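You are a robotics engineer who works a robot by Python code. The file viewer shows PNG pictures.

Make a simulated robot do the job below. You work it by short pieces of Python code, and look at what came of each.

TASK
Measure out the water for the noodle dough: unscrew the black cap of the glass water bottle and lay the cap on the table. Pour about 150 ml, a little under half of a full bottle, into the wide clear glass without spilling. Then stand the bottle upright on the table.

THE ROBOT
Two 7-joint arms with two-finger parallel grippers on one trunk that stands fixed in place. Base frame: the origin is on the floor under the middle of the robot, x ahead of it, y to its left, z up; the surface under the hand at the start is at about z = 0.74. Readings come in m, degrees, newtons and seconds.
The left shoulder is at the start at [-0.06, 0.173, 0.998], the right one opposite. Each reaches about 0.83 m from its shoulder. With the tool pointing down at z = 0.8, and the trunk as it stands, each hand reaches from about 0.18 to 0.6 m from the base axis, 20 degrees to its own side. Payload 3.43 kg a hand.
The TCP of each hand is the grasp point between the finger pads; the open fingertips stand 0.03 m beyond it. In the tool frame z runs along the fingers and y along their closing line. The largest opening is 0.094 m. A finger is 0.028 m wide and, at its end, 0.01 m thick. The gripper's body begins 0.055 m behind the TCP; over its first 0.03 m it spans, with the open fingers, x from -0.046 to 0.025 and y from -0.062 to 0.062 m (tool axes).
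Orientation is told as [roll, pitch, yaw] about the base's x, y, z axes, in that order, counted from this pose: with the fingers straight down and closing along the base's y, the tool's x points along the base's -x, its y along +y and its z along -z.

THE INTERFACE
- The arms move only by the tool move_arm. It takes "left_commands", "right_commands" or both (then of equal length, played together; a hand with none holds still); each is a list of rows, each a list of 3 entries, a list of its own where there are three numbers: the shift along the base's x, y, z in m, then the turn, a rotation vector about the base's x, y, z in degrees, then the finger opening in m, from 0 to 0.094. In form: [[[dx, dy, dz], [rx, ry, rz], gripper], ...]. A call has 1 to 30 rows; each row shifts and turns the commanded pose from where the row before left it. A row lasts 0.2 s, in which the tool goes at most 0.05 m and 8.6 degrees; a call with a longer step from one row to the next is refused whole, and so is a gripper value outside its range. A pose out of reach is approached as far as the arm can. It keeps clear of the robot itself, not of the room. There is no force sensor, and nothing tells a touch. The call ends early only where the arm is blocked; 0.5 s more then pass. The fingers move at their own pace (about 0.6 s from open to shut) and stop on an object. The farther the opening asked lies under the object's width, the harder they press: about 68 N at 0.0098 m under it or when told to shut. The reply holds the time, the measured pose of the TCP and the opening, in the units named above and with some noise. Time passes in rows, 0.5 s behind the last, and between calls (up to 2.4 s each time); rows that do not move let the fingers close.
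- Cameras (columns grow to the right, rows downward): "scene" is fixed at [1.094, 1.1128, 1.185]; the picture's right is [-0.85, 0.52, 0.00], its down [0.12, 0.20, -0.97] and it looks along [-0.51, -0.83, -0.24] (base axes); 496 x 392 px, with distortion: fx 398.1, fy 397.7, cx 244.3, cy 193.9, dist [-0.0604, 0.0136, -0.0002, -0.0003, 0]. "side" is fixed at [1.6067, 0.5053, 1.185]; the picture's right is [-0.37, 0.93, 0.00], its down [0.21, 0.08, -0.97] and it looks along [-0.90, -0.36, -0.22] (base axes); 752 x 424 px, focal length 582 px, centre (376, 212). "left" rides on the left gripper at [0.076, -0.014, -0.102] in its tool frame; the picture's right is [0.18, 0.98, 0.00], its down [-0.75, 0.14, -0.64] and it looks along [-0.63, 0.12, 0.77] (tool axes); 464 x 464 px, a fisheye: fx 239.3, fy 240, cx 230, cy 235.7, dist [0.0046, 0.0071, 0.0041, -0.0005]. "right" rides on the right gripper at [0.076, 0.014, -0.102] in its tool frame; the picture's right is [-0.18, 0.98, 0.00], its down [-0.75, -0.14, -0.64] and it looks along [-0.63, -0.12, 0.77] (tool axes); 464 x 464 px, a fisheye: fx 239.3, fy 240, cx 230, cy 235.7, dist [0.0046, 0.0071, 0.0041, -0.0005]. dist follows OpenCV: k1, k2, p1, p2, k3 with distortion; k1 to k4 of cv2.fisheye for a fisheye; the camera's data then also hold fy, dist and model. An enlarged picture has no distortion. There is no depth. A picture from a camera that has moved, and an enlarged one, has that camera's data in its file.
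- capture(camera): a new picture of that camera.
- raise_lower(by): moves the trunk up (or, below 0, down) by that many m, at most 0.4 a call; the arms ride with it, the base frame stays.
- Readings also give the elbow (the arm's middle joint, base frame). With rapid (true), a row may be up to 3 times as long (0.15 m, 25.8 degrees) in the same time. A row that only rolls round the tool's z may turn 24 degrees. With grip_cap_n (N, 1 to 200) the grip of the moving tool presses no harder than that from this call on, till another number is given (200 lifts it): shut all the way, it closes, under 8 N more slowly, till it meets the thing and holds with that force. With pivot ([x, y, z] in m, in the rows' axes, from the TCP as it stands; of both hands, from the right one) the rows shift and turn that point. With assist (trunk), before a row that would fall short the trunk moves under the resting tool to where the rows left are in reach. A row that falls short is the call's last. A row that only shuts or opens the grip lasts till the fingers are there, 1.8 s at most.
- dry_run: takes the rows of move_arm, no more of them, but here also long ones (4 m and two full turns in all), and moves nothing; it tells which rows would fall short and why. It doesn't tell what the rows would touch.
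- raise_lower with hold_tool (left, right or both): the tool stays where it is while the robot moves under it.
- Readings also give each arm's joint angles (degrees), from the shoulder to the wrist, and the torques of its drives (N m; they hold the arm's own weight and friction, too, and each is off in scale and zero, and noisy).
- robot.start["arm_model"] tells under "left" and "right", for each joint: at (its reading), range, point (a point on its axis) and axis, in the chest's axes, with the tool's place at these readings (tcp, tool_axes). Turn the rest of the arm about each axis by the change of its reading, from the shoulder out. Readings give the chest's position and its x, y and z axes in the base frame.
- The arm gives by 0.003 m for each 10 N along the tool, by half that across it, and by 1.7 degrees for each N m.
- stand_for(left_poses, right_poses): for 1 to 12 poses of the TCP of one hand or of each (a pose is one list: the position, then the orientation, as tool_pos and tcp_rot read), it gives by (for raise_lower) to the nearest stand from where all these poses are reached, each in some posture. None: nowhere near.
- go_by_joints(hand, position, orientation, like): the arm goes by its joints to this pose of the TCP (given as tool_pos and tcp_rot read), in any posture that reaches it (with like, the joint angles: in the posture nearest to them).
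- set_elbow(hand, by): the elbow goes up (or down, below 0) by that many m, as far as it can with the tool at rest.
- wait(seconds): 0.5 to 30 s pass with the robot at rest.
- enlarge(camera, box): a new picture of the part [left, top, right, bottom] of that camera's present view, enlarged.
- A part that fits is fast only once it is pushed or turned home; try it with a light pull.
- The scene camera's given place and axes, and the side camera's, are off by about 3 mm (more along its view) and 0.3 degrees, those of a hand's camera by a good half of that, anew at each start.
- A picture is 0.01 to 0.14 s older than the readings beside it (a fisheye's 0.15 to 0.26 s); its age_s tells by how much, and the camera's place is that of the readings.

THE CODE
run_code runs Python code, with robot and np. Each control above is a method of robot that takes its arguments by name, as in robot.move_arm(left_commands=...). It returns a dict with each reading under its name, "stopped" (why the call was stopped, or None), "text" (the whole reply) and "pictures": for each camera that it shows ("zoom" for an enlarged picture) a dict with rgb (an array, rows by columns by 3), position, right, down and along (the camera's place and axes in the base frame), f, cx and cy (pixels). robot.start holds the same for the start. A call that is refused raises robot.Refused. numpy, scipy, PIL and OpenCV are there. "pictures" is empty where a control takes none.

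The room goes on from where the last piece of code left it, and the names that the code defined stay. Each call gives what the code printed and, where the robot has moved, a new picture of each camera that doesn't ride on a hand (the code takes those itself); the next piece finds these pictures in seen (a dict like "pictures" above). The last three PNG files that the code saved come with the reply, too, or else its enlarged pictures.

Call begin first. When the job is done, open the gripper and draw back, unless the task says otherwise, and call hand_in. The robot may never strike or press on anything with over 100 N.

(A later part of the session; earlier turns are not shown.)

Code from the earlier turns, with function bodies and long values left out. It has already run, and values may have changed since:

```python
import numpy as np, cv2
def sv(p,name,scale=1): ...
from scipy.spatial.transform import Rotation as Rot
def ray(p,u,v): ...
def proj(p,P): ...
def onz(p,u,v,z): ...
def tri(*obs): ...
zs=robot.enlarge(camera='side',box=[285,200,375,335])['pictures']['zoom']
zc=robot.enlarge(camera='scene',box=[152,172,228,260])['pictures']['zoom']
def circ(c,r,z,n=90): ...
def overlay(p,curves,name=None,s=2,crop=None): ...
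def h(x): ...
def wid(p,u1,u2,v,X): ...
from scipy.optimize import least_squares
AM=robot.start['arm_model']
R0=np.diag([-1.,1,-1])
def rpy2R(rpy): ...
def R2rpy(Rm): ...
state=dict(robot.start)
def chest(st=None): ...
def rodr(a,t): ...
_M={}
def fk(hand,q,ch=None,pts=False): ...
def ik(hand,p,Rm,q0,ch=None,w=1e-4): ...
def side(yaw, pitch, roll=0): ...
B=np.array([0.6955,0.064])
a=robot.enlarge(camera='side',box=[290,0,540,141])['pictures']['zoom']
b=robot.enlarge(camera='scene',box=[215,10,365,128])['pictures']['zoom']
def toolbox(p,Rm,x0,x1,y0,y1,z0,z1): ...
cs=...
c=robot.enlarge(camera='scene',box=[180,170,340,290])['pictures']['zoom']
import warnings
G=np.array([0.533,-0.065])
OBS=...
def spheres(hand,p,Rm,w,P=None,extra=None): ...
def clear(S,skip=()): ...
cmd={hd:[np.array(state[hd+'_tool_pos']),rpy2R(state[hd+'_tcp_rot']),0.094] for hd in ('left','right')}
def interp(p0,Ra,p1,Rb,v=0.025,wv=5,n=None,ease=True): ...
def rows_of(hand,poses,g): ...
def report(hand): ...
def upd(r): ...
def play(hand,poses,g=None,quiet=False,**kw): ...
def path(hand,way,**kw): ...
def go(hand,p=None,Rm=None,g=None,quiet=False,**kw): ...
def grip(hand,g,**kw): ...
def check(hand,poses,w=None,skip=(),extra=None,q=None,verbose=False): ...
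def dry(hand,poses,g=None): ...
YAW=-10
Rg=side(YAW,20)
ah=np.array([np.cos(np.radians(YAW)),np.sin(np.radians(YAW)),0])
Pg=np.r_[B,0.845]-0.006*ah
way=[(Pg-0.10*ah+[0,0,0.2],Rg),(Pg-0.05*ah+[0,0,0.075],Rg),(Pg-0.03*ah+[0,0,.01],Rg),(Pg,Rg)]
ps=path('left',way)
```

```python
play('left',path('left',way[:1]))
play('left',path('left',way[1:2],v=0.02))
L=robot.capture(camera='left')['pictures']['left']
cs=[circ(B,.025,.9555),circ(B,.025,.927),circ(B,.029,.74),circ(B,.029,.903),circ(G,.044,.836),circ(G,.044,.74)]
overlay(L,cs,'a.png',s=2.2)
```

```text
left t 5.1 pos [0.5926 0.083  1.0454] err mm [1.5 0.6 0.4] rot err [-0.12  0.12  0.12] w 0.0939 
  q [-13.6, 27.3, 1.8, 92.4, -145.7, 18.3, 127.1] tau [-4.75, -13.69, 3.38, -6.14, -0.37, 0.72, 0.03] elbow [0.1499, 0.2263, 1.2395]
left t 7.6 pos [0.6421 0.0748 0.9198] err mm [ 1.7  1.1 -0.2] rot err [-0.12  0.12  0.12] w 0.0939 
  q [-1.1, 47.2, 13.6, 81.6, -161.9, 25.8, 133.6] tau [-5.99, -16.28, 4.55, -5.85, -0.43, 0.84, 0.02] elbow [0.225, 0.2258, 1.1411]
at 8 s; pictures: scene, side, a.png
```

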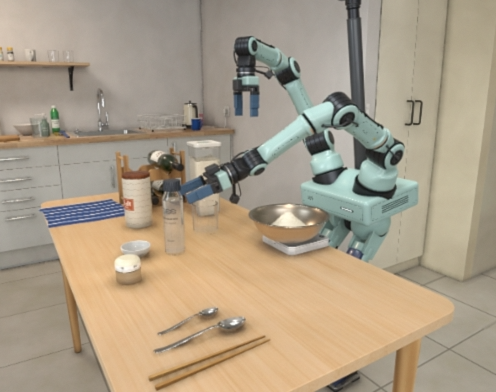

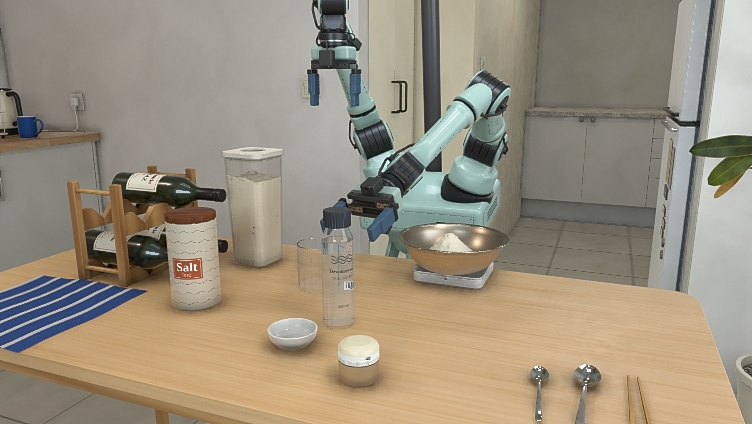

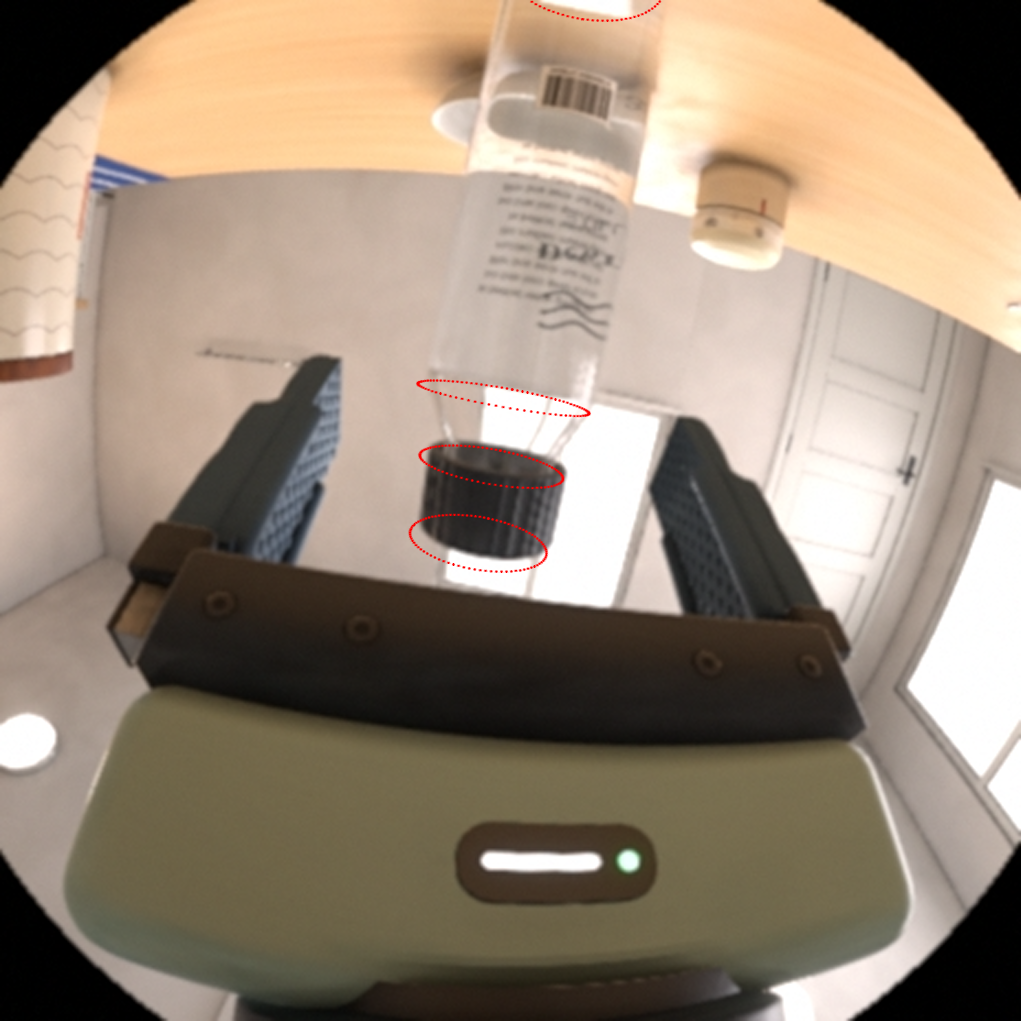

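```python
def tp(hand): return np.array(state[hand+'_tool_pos']),rpy2R(state[hand+'_tcp_rot'])
def fingers(hand):
    p,Rm=tp(hand);w=state[hand+'_grip_width']
    return [toolbox(p,Rm,-.011,.011,w/2,w/2+.01,0,.03),toolbox(p,Rm,-.011,.011,-w/2-.01,-w/2,0,.03)]
a=robot.enlarge(camera='side',box=[300,185,425,256])['pictures']['zoom']
b=robot.enlarge(camera='scene',box=[155,160,238,226])['pictures']['zoom']
overlay(a,fingers('left')+cs[:2],'a.png');overlay(b,fingers('left')+cs[:2],'b.png',s=2.5)
```

```text
at 8 s; pictures: a.png, b.png
```

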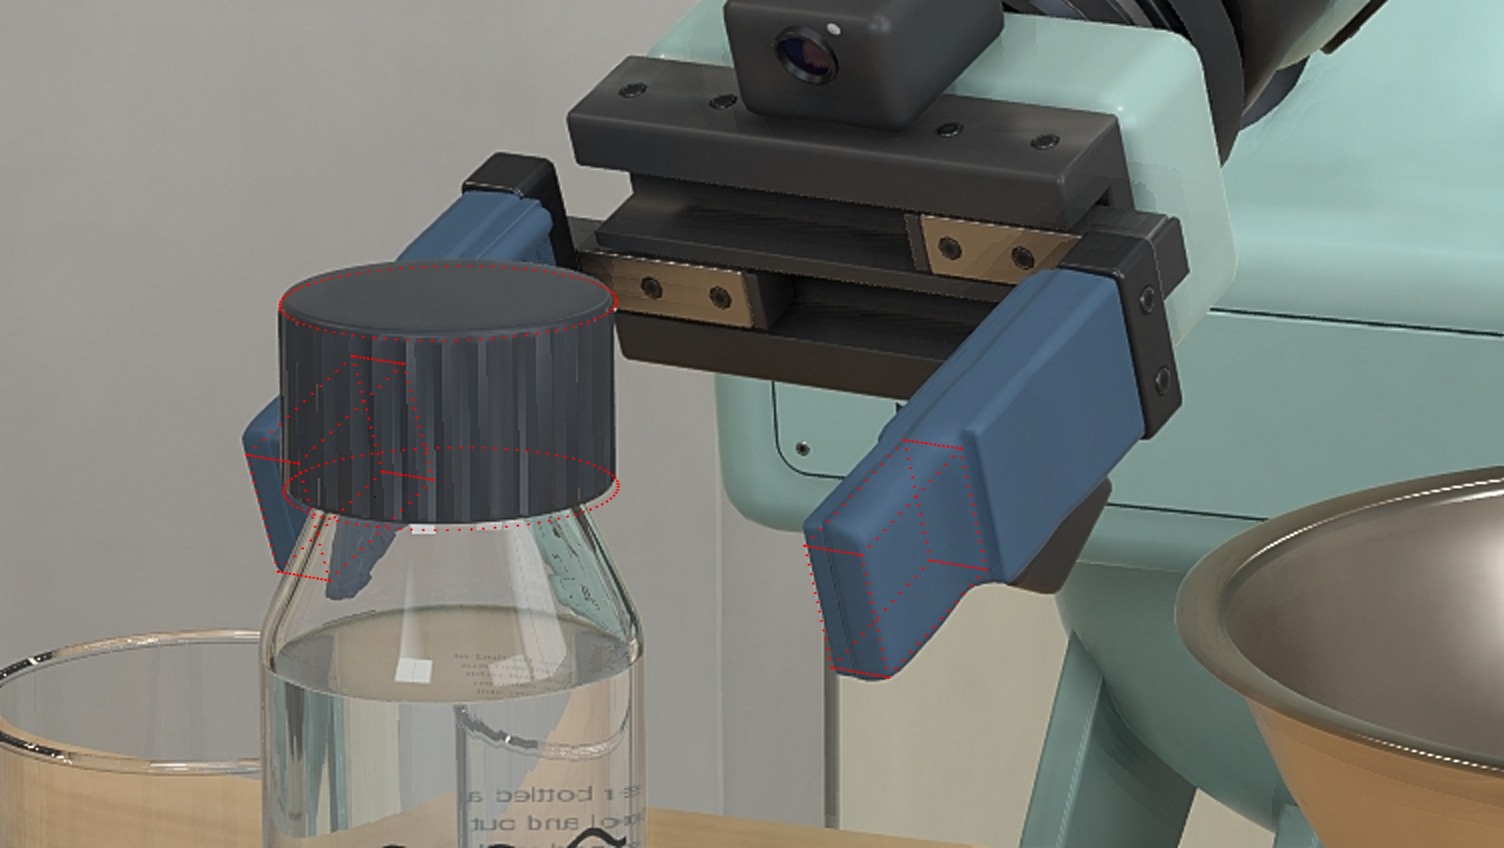

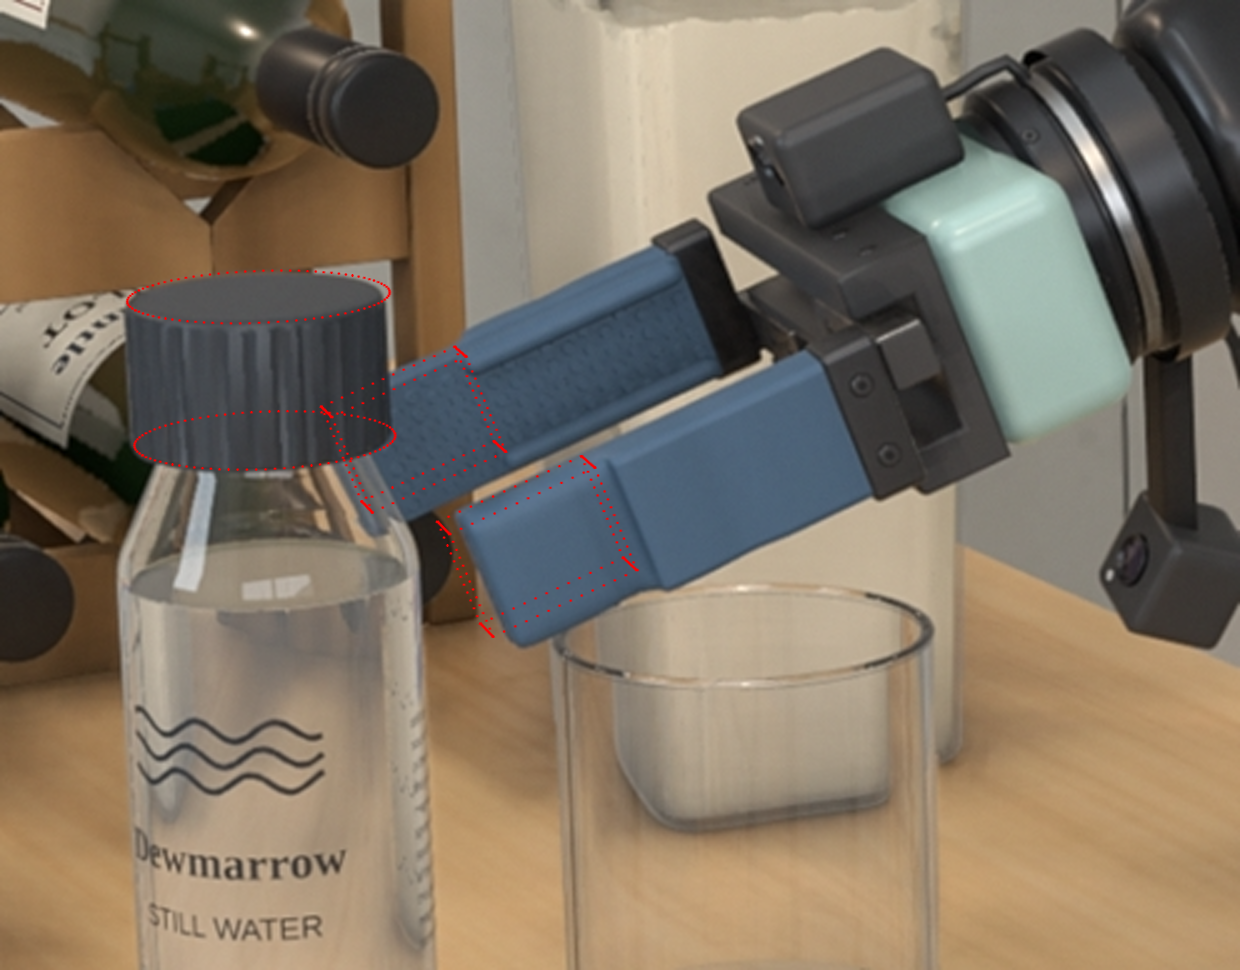

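```python
CORR={'scene':(0.0036,0.0002),'side':(0.0,-0.001)}
def fix(p,cam):
    q=dict(p);q['cx']=p['cx']+CORR[cam][0]*p['f'];q['cy']=p['cy']+CORR[cam][1]*p['f'];return q
def zoom(cam,box):
    p=robot.enlarge(camera=cam,box=[int(round(x)) for x in box])['pictures']['zoom']
    return fix(p,cam) if cam in CORR else p
def zat(cam,X,size):
    base=fix(robot.start['pictures'][cam],cam);H,W=base['rgb'].shape[:2]
    u,v=proj(base,X)[0];hh=size*base['f']/((np.array(X)-base['position'])@base['along'])/2;hw=hh*W/H
    return zoom(cam,[max(0,u-hw),max(0,v-hh),min(W,u+hw),min(H,v+hh)])
def hs(x,s): return (x+.5)/s-.5
af,bf=fix(a,'side'),fix(b,'scene')
X,e=tri((af,hs(447,2),hs(297,2)),(bf,hs(257,2.5),hs(298,2.5)));print('cap top',X,e)
print('cap dia',wid(af,hs(279,2),hs(614,2),hs(330,2),X),wid(bf,hs(126,2.5),hs(389,2.5),hs(330,2.5),X))
Xb,e=tri((fix(zs,'side'),h(806),h(766)),(fix(zc,'scene'),h(365),h(698)));print('base',Xb,e)
print('body',wid(af,hs(262,2),hs(646,2),hs(720,2),np.r_[X[:2],.89]))
B=X[:2].copy();OBS['bottle']=(B,.029,.957)
cs=[circ(B,.0247,X[2]),circ(B,.0247,X[2]-.0275),circ(B,.029,.74),circ(B,.029,.903)]
overlay(L,cs,'a.png',s=2.2)
Pg=np.r_[B,0.845]-0.006*ah
bias=np.array(state['left_tool_pos'])-cmd['left'][0];print(bias)
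cmd['left'][0]=cmd['left'][0]+np.array([0.0016,0.0009,0])
ps=path('left',[(Pg-0.025*ah+[0,0,.012],Rg),(Pg,Rg)],v=0.015);check('left',ps);dry('left',ps)
```

```text
cap top [0.701  0.0664 0.9565] [9.061353768477621e-05, 9.061353768492128e-05]
cap dia 0.04946603035179756 0.04979734984348408
base [0.7002 0.0659 0.7427] [0.0008637210936453127, 0.0008637210936452024]
body 0.057528820884021864
[ 0.0017  0.0011 -0.0002]
clear {'table': (0.038, 'cam'), 'bowl': (0.025, 'j6'), 'glass': (0.066, 'body'), 'dish': (0.07, 'finger'), 'bottle': (0.016, 'finger')} q_end [   8.   68.   33.   59. -160.   23.  109.] maxerr 0.0 max wrist dist 0.575
every row is in reach
at 8 s; pictures: scene, side, a.png
```

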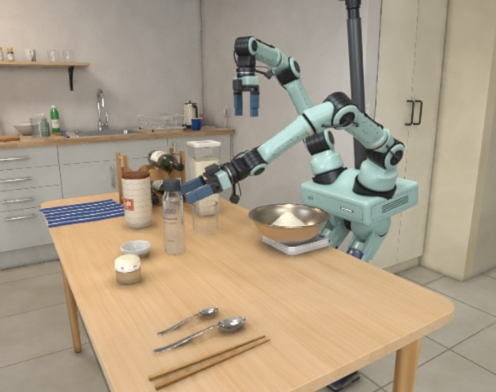

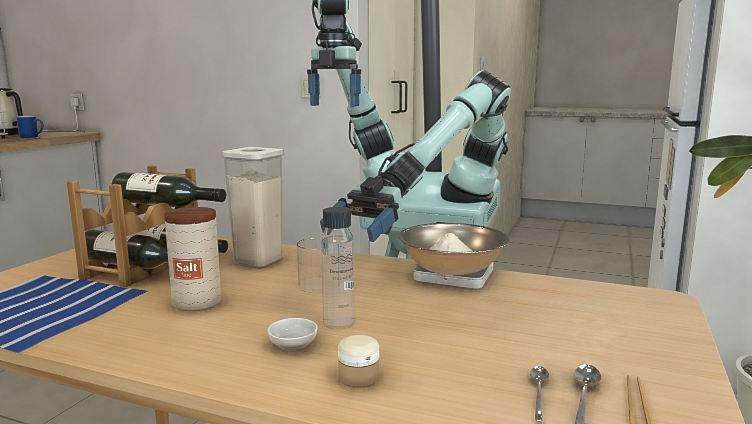

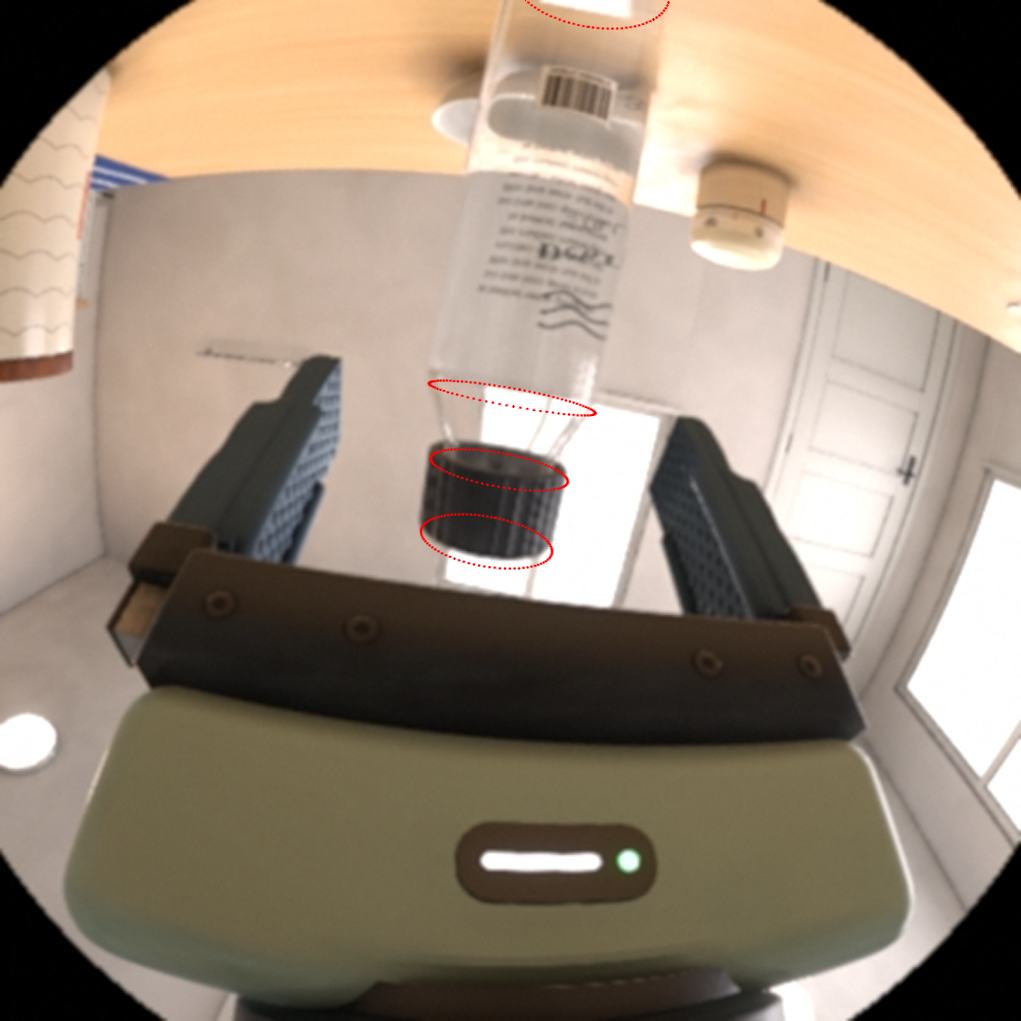

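```python
play('left',ps)
L=robot.capture(camera='left')['pictures']['left']
overlay(L,cs,'a.png',s=2)
b=zat('scene',[0.6,0.07,0.85],0.3);overlay(b,fingers('left')+cs,'b.png',s=2.5)
```

```text
left t 10.1 pos [0.6938 0.0671 0.8449] err mm [-1.3 -0.4 -0.1] rot err [-0.14  0.23  0.03] w 0.0939 
  q [5.2, 66.4, 26.2, 59.3, -161.5, 21.6, 118.0] tau [-7.3, -18.07, 4.66, -5.12, -0.34, 0.49, -0.04] elbow [0.2564, 0.2208, 1.0388]
at 10 s; pictures: scene, side, a.png, b.png
```

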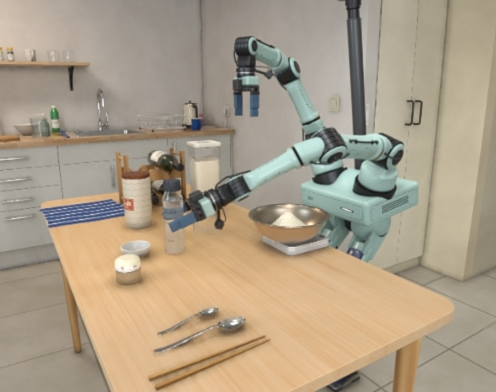

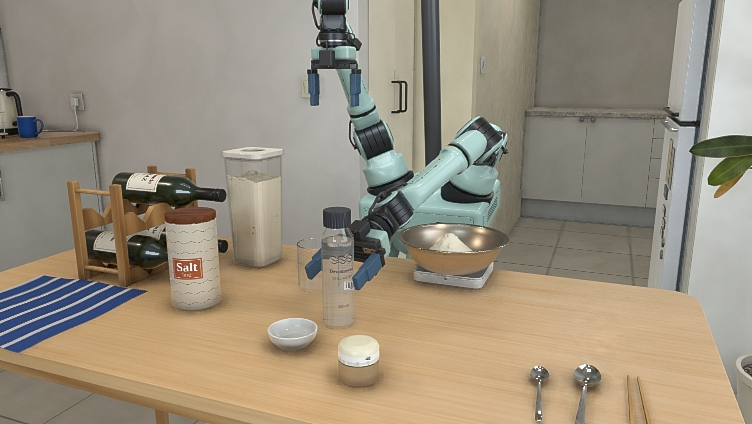

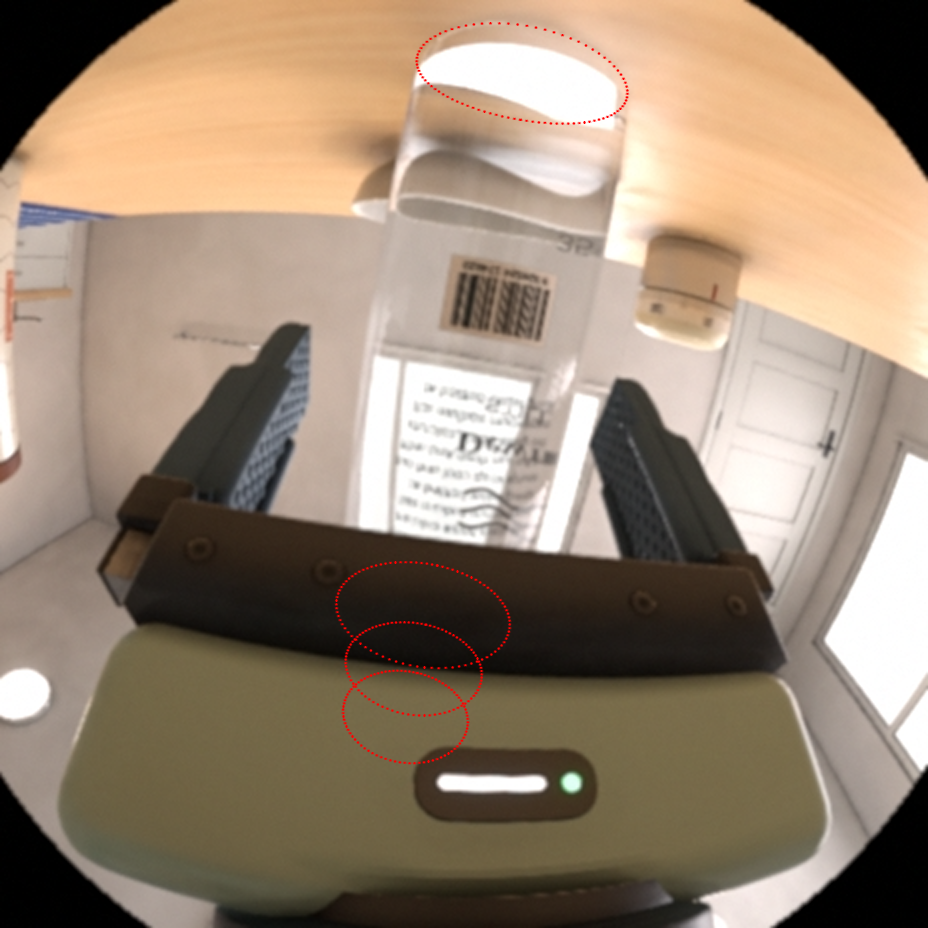

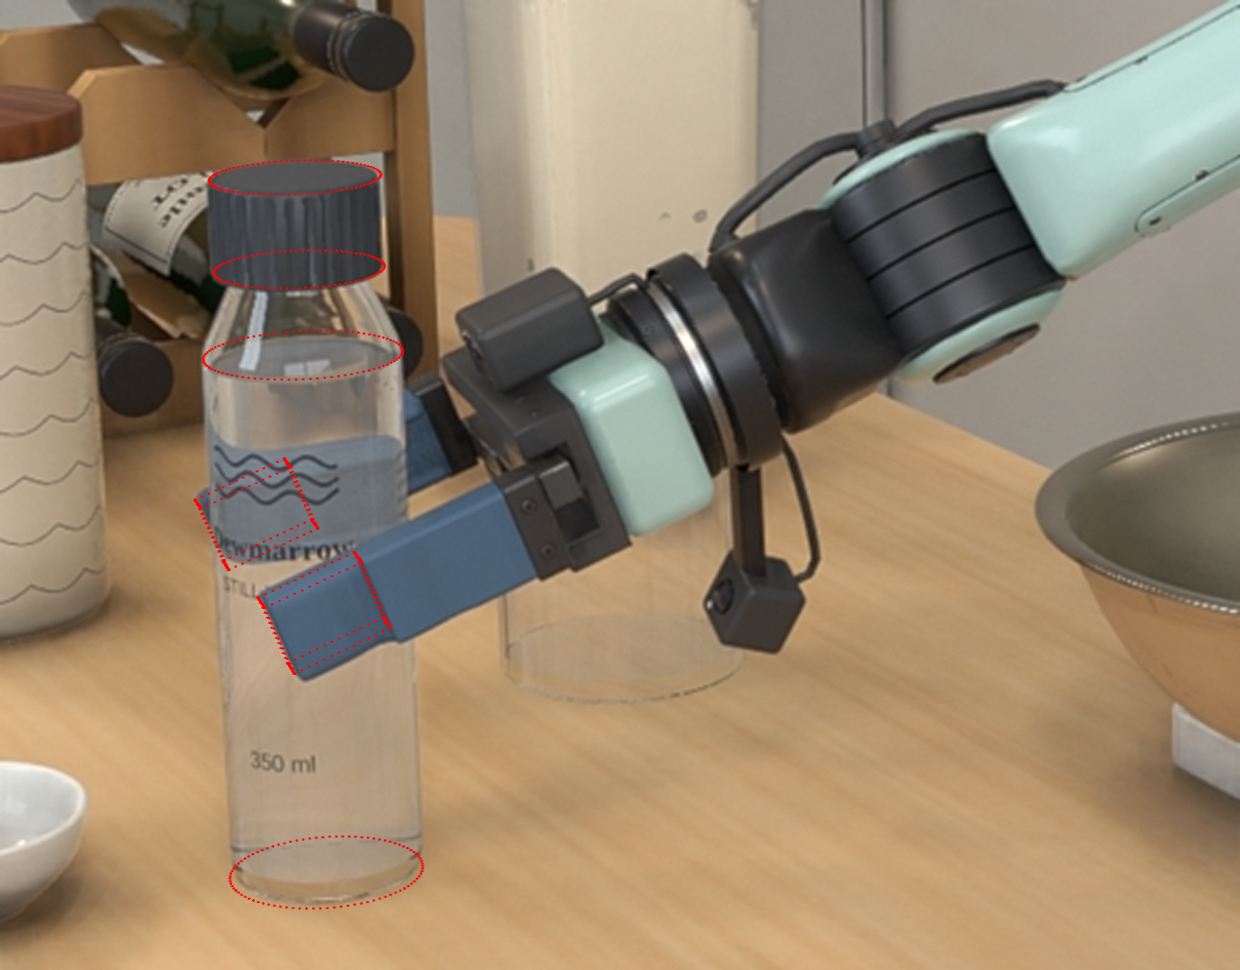

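```python
grip('left',0.066,quiet=True)
grip('left',0.0,grip_cap_n=25)
grip('left',0.0,grip_cap_n=200)
p,Rm=tp('left')
# bottle frame in the tool frame: origin at the base centre, axis up
b_o=Rm.T@(np.r_[B,0.741]-p);b_ax=Rm.T@np.array([0,0,1.]);print(b_o,b_ax)
Pg_cmd=cmd['left'][0].copy()
go('left',cmd['left'][0]+[0,0,0.02],v=0.006)
def bcirc(hh,r,pose=None,n=70):
    p,Rm=pose or tp('left');o=p+Rm@b_o;ax=Rm@b_ax;e1=Rm[:,1]-ax*(ax@Rm[:,1]);e1/=np.linalg.norm(e1);e2=np.cross(ax,e1)
    a=np.linspace(0,2*np.pi,n)[:,None];return o+ax*hh+r*(np.cos(a)*e1+np.sin(a)*e2)
def bcs(): return [bcirc(0,.029),bcirc(.162,.029),bcirc(.188,.0247),bcirc(.2155,.0247)]
b=zat('scene',[0.69,0.07,0.87],0.27);overlay(b,fingers('left')+bcs(),'b.png',s=2.2)
a=zat('side',[0.69,0.07,0.87],0.27);overlay(a,fingers('left')+bcs(),'a.png',s=2)
```

```text
left t 11.5 pos [0.6939 0.0676 0.8451] err mm [-1.2  0.1  0.1] rot err [-0.25  0.14  0.05] w 0.0609 
  q [5.3, 66.4, 26.3, 59.3, -161.6, 21.5, 118.1] tau [-7.24, -18.05, 5.23, -4.56, -0.49, 0.31, -0.04] elbow [0.2592, 0.2202, 1.0402]
left t 12.1 pos [0.6941 0.0671 0.8452] err mm [-1.  -0.4  0.2] rot err [ 0.03 -0.01  0.19] w 0.0607 
  q [5.1, 66.5, 26.1, 59.1, -161.4, 21.5, 117.8] tau [-7.14, -17.67, 5.07, -4.98, -0.56, 0.53, -0.12] elbow [0.2564, 0.2198, 1.0412]
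[0.0956 0.0005 0.0421] [-0.9397  0.0006 -0.342 ]
left t 14.4 pos [0.6934 0.0683 0.8653] err mm [-1.7  0.8  0.3] rot err [-0.08 -0.09  0.21] w 0.0604 
  q [4.3, 63.8, 25.3, 60.4, -158.4, 21.1, 116.5] tau [-7.56, -18.31, 5.27, -4.54, -0.44, 0.5, -0.04] elbow [0.2523, 0.2192, 1.0549]
at 14 s; pictures: scene, side, b.png, a.png
```

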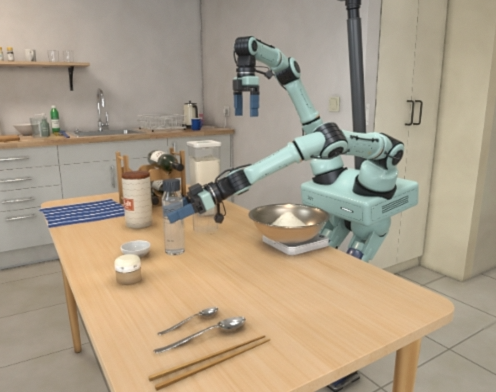

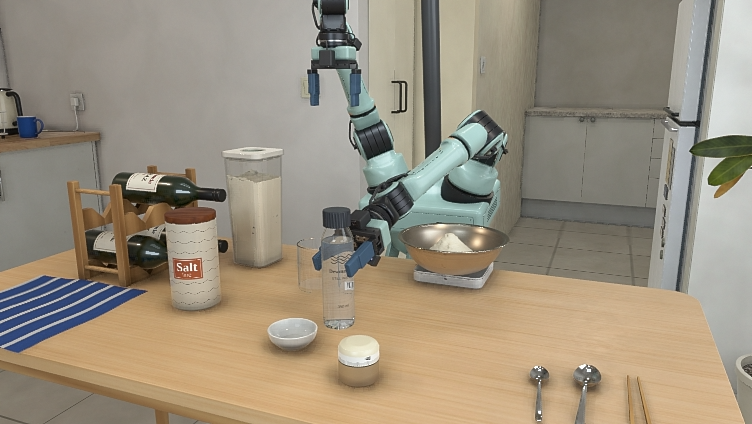

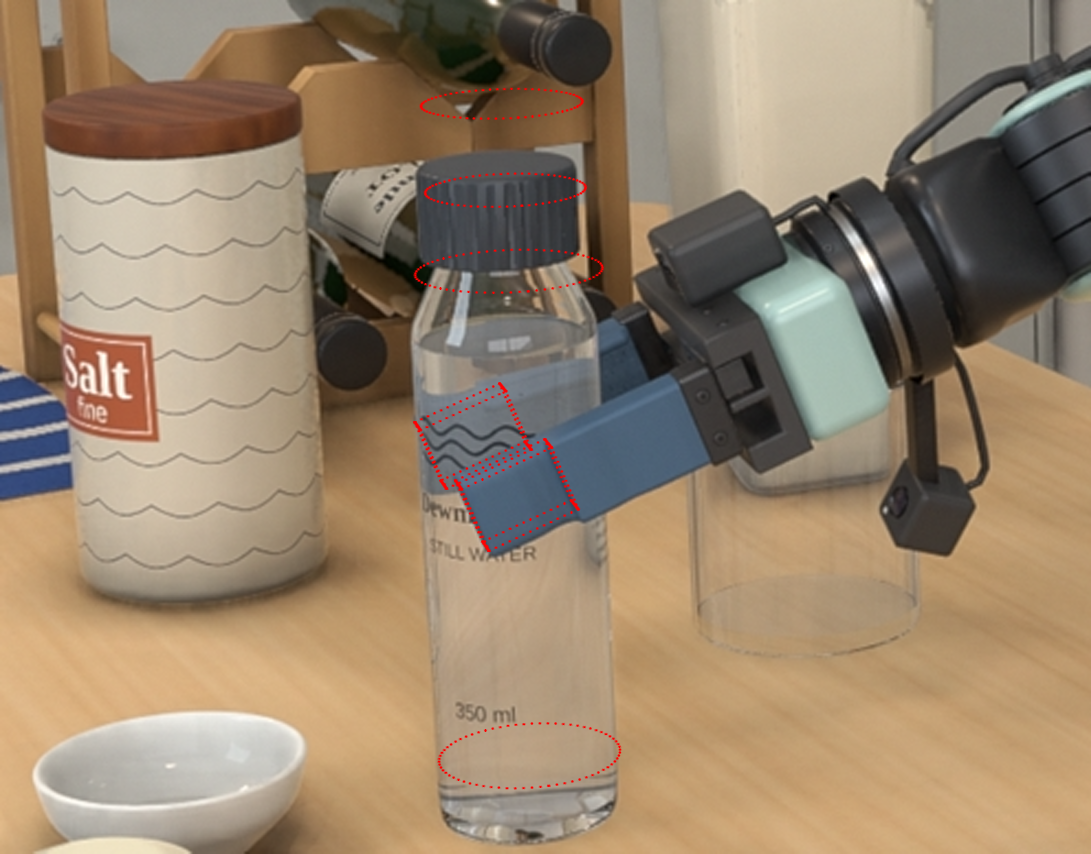

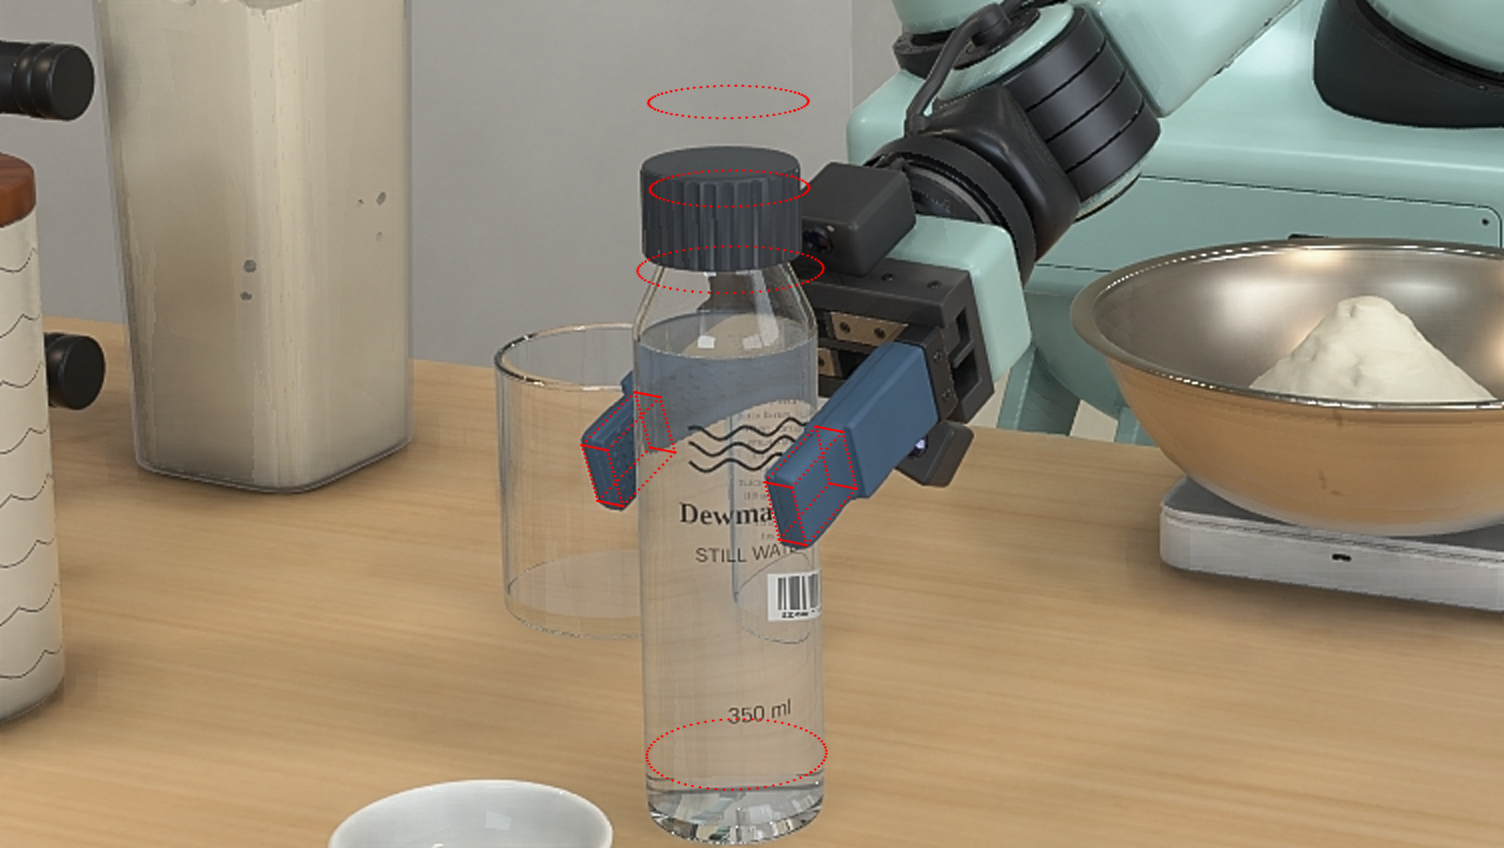

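```python
r=upd(robot.wait(seconds=1));print(r['text'])
L=robot.capture(camera='left')['pictures']['left']
Z=robot.enlarge(camera='left',box=[130,120,330,320])['pictures']['zoom']
sv(L,'a.png',2);sv(Z,'b.png',2)
a=zat('side',[0.70,0.066,0.86],0.12);overlay(a,fingers('left'),'c.png',s=2)
```

```text
t: 15.4
left_tool_pos: [0.6934, 0.0684, 0.8653]
left_tcp_rot: [-0.3, -70.1, -9.6]
left_grip_width: 0.0604
left_joint angles: [4.4, 63.8, 25.3, 60.4, -158.4, 21.1, 116.5]
left_joint torques: [-7.47, -18.53, 4.95, -4.44, -0.49, 0.42, -0.03]
left_elbow: [0.2523, 0.2192, 1.0549]
right_tool_pos: [0.3473, -0.1059, 1.1494]
right_tcp_rot: [0.0, 0.1, 0.0]
right_grip_width: 0.0937
right_joint angles: [-31.2, 14.0, -1.2, 71.2, -21.4, 96.9, 26.3]
right_joint torques: [-1.92, -6.43, 2.12, -7.28, 0.1, 0.01, 0.0]
right_elbow: [0.0791, -0.2251, 1.2845]
trunk travel left (down, up): [-0.275, 0.06]
chest position: [-0.0906, -0.0008, 1.0009]
chest axes: [[0.989, 0.0, -0.1477], [0.0, 1.0, -0.0001], [0.1477, 0.0001, 0.989]]
at 15 s; pictures: scene, side, a.png, b.png, c.png
```

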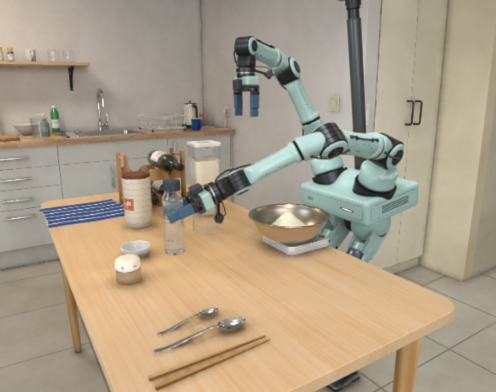

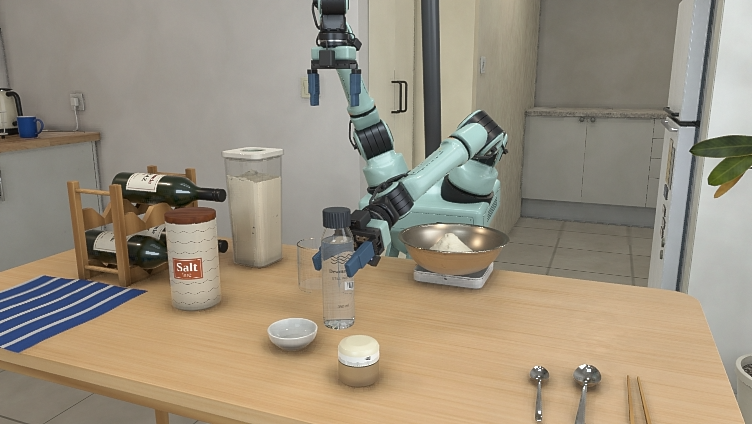

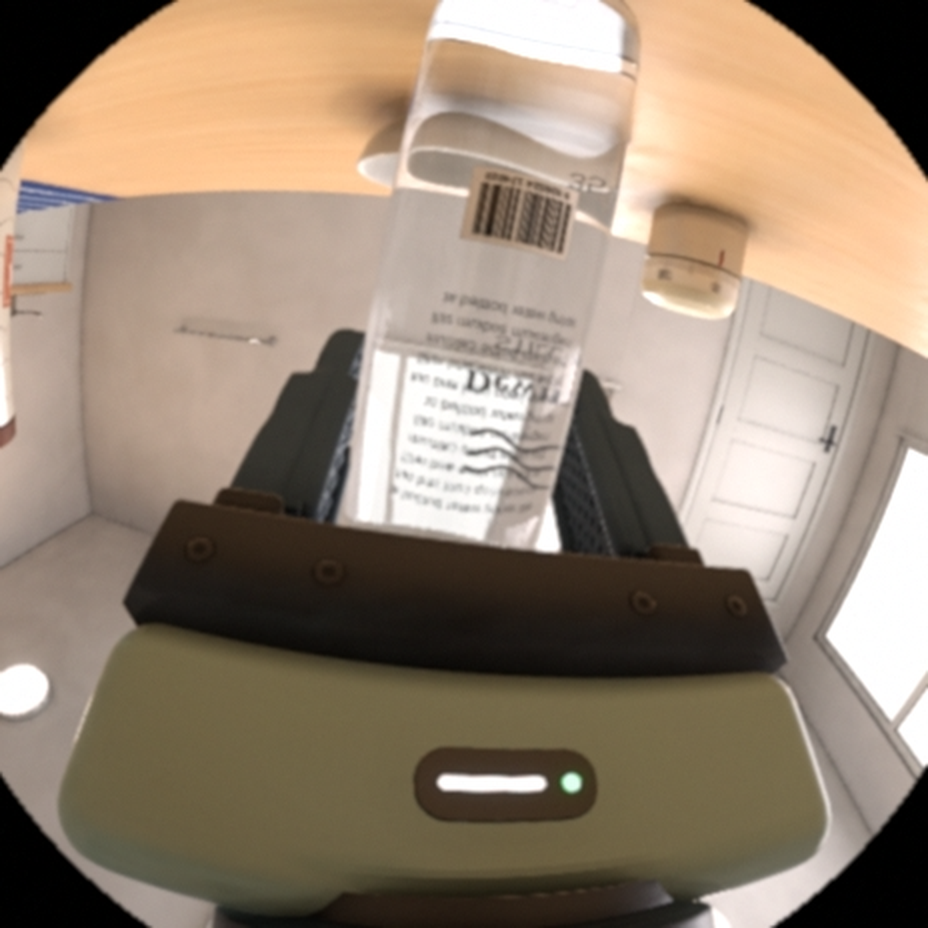

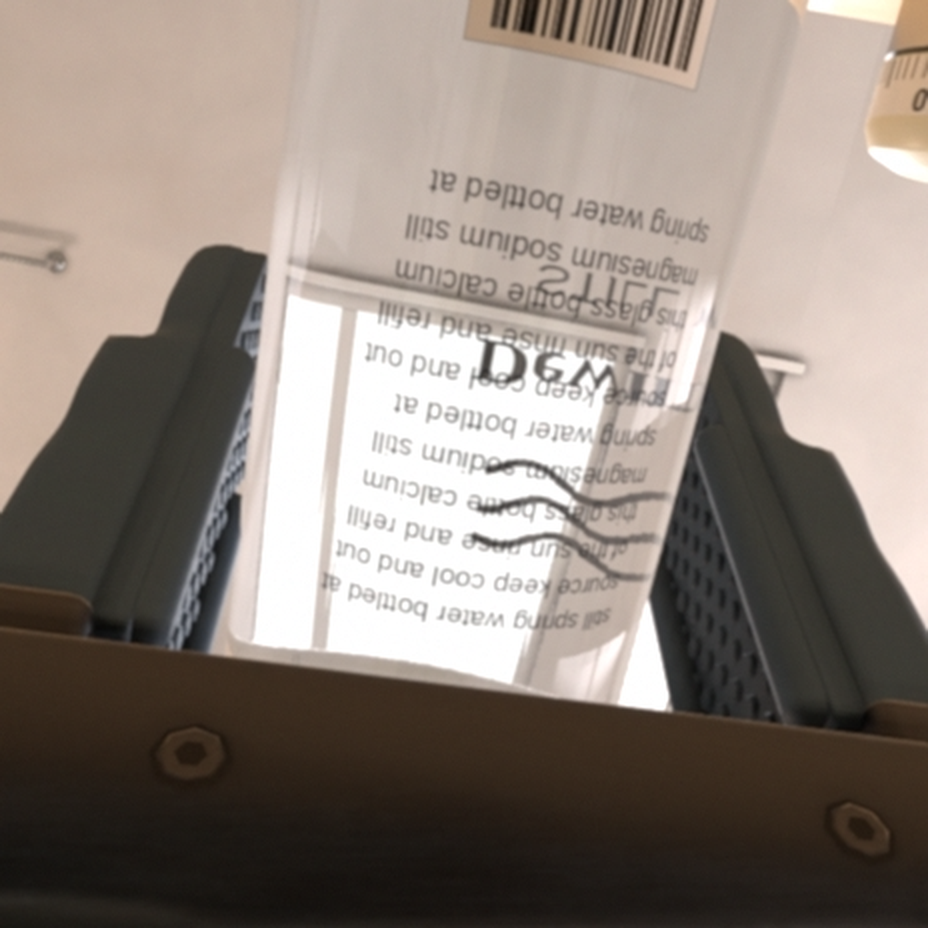

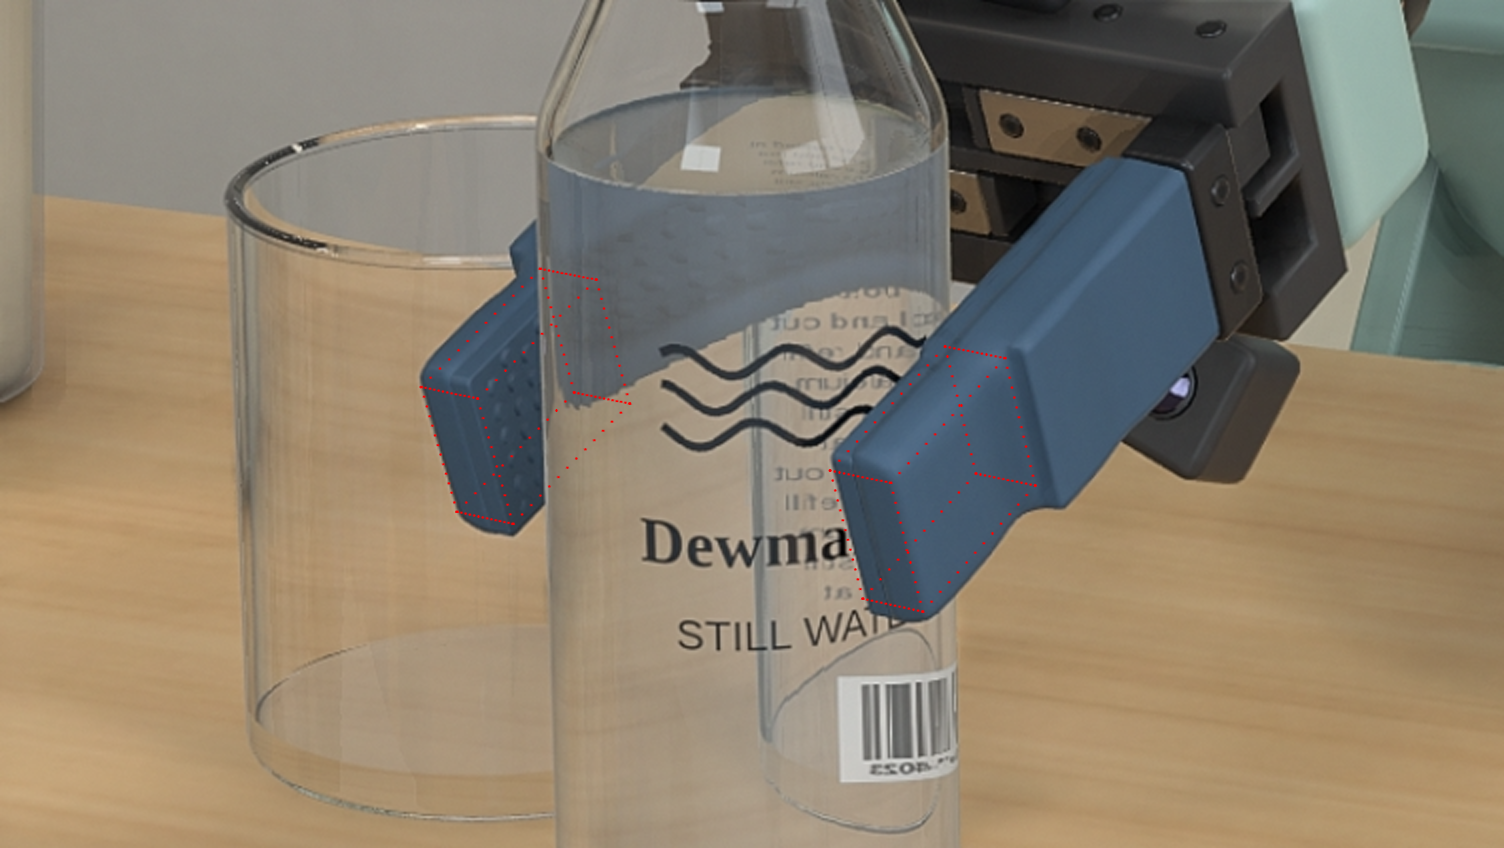

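```python
r=upd(robot.move_arm(left_commands=[[[0,0,0],[0,0,0],0.04]]*6));cmd['left'][2]=0.04;report('left');print(r['stopped']);print(r['text'][:300])
a=zat('side',[0.69,0.07,0.85],0.27);overlay(a,cs,'a.png',s=2)
```

```text
left t 16.8 pos [0.6934 0.0684 0.8653] err mm [-1.7  0.9  0.3] rot err [-0.12 -0.08  0.22] w 0.0604 
  q [4.4, 63.8, 25.4, 60.4, -158.4, 21.1, 116.5] tau [-7.3, -18.46, 5.03, -4.78, -0.43, 0.44, -0.01] elbow [0.2523, 0.2192, 1.0549]
None
t: 16.8
left_tool_pos: [0.6934, 0.0684, 0.8653]
left_tcp_rot: [-0.3, -70.1, -9.5]
left_grip_width: 0.0604
left_joint angles: [4.4, 63.8, 25.4, 60.4, -158.4, 21.1, 116.5]
left_joint torques: [-7.3, -18.46, 5.03, -4.78, -0.43, 0.44, -0.01]
left_elbow: [0.2523, 0.2192, 1.0549]
right_tool_pos: [0.3473,
at 17 s; pictures: scene, side, a.png
```

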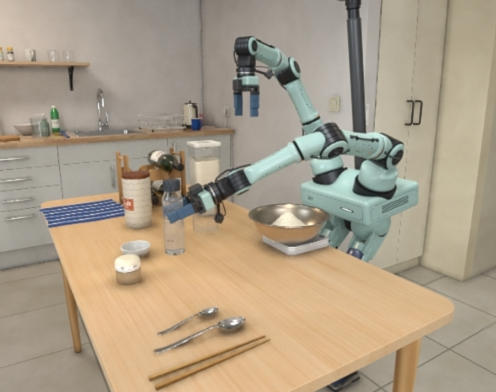

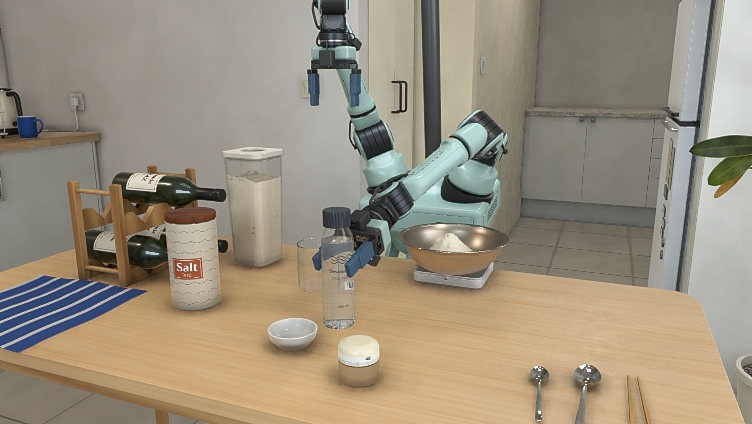

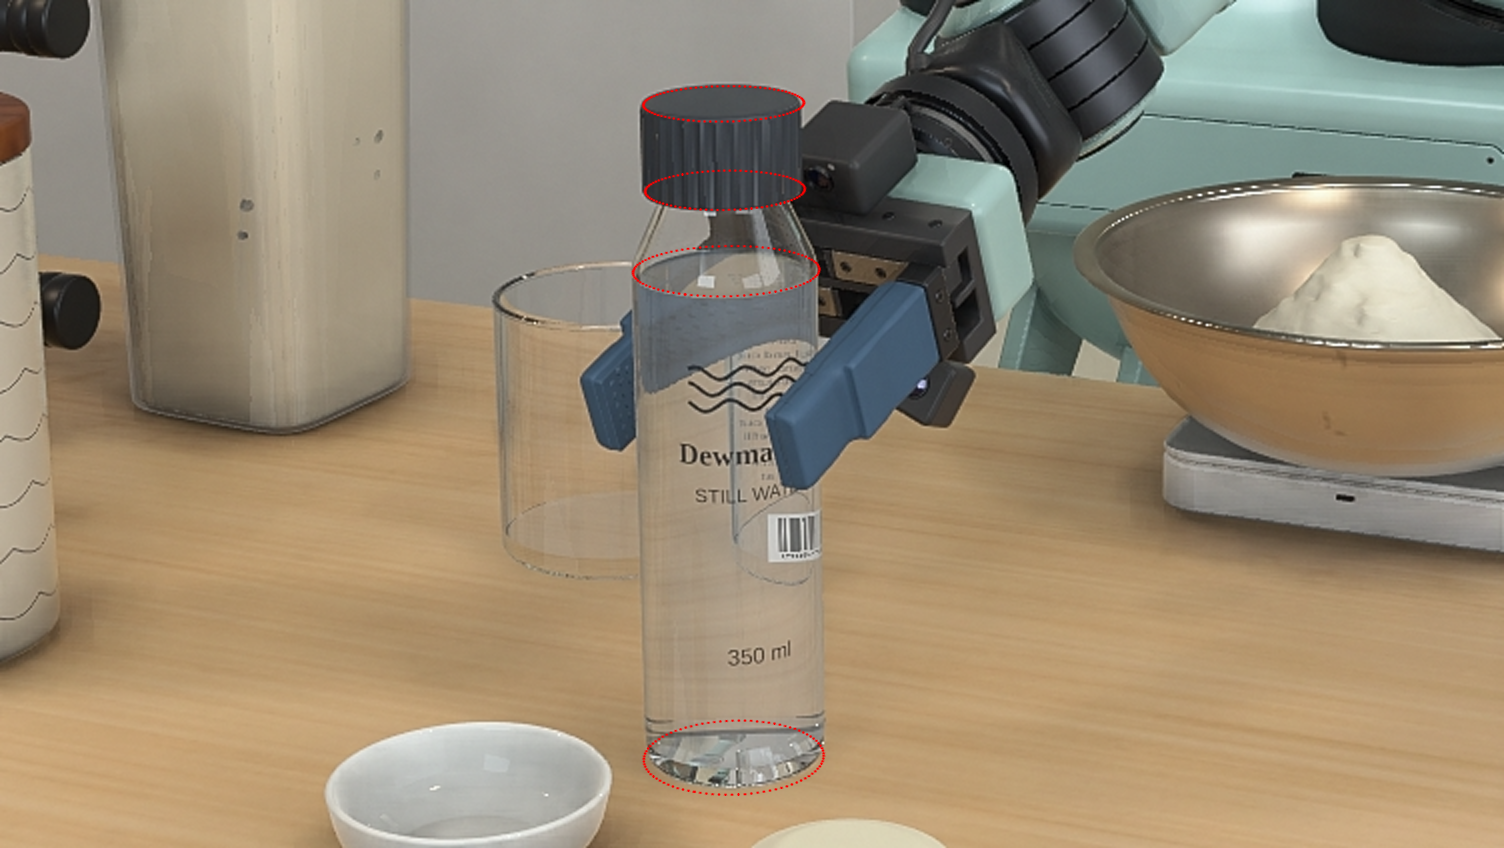

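```python
grip('left',0.085)
go('left',Pg_cmd+np.array([0.001,-0.0005,0]),v=0.008)
for g in (0.064,0.058,0.052,0.04):
    r=upd(robot.move_arm(left_commands=[[[0,0,0],[0,0,0],g]]*3));cmd['left'][2]=g;print(g,state['left_grip_width'],state['left_joint torques'],state['left_tool_pos'])
a=zat('side',[0.69,0.07,0.85],0.27);overlay(a,cs,'a.png',s=2)
```

```text
left t 17.4 pos [0.6934 0.0682 0.8653] err mm [-1.7  0.7  0.3] rot err [-0.15 -0.08  0.12] w 0.0855 
  q [4.4, 63.8, 25.4, 60.4, -158.4, 21.1, 116.5] tau [-6.91, -18.08, 4.83, -4.98, -0.36, 0.5, -0.02] elbow [0.2523, 0.2192, 1.0549]
left t 18.9 pos [0.6961 0.0675 0.8429] err mm [ 0.   0.5 -2.1] rot err [-0.15 -0.08  0.12] w 0.0855 
  q [5.5, 67.0, 27.2, 58.5, -161.7, 21.6, 117.1] tau [-6.65, -18.07, 5.04, -5.11, -0.35, 0.41, -0.07] elbow [0.2582, 0.2189, 1.0369]
0.064 0.0645 [-6.92, -18.52, 4.97, -4.58, -0.34, 0.5, -0.06] [0.6961, 0.0675, 0.8428]
0.058 0.0613 [-7.98, -17.42, 5.11, -3.78, -0.32, 0.16, -0.02] [0.6946, 0.0678, 0.8454]
0.052 0.061 [-7.85, -16.18, 4.66, -2.98, -0.12, -0.21, 0.0] [0.6944, 0.0677, 0.8455]
0.04 0.061 [-7.5, -15.96, 4.64, -3.07, -0.2, -0.17, 0.03] [0.6943, 0.0677, 0.8455]
at 23 s; pictures: scene, side, a.png
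```

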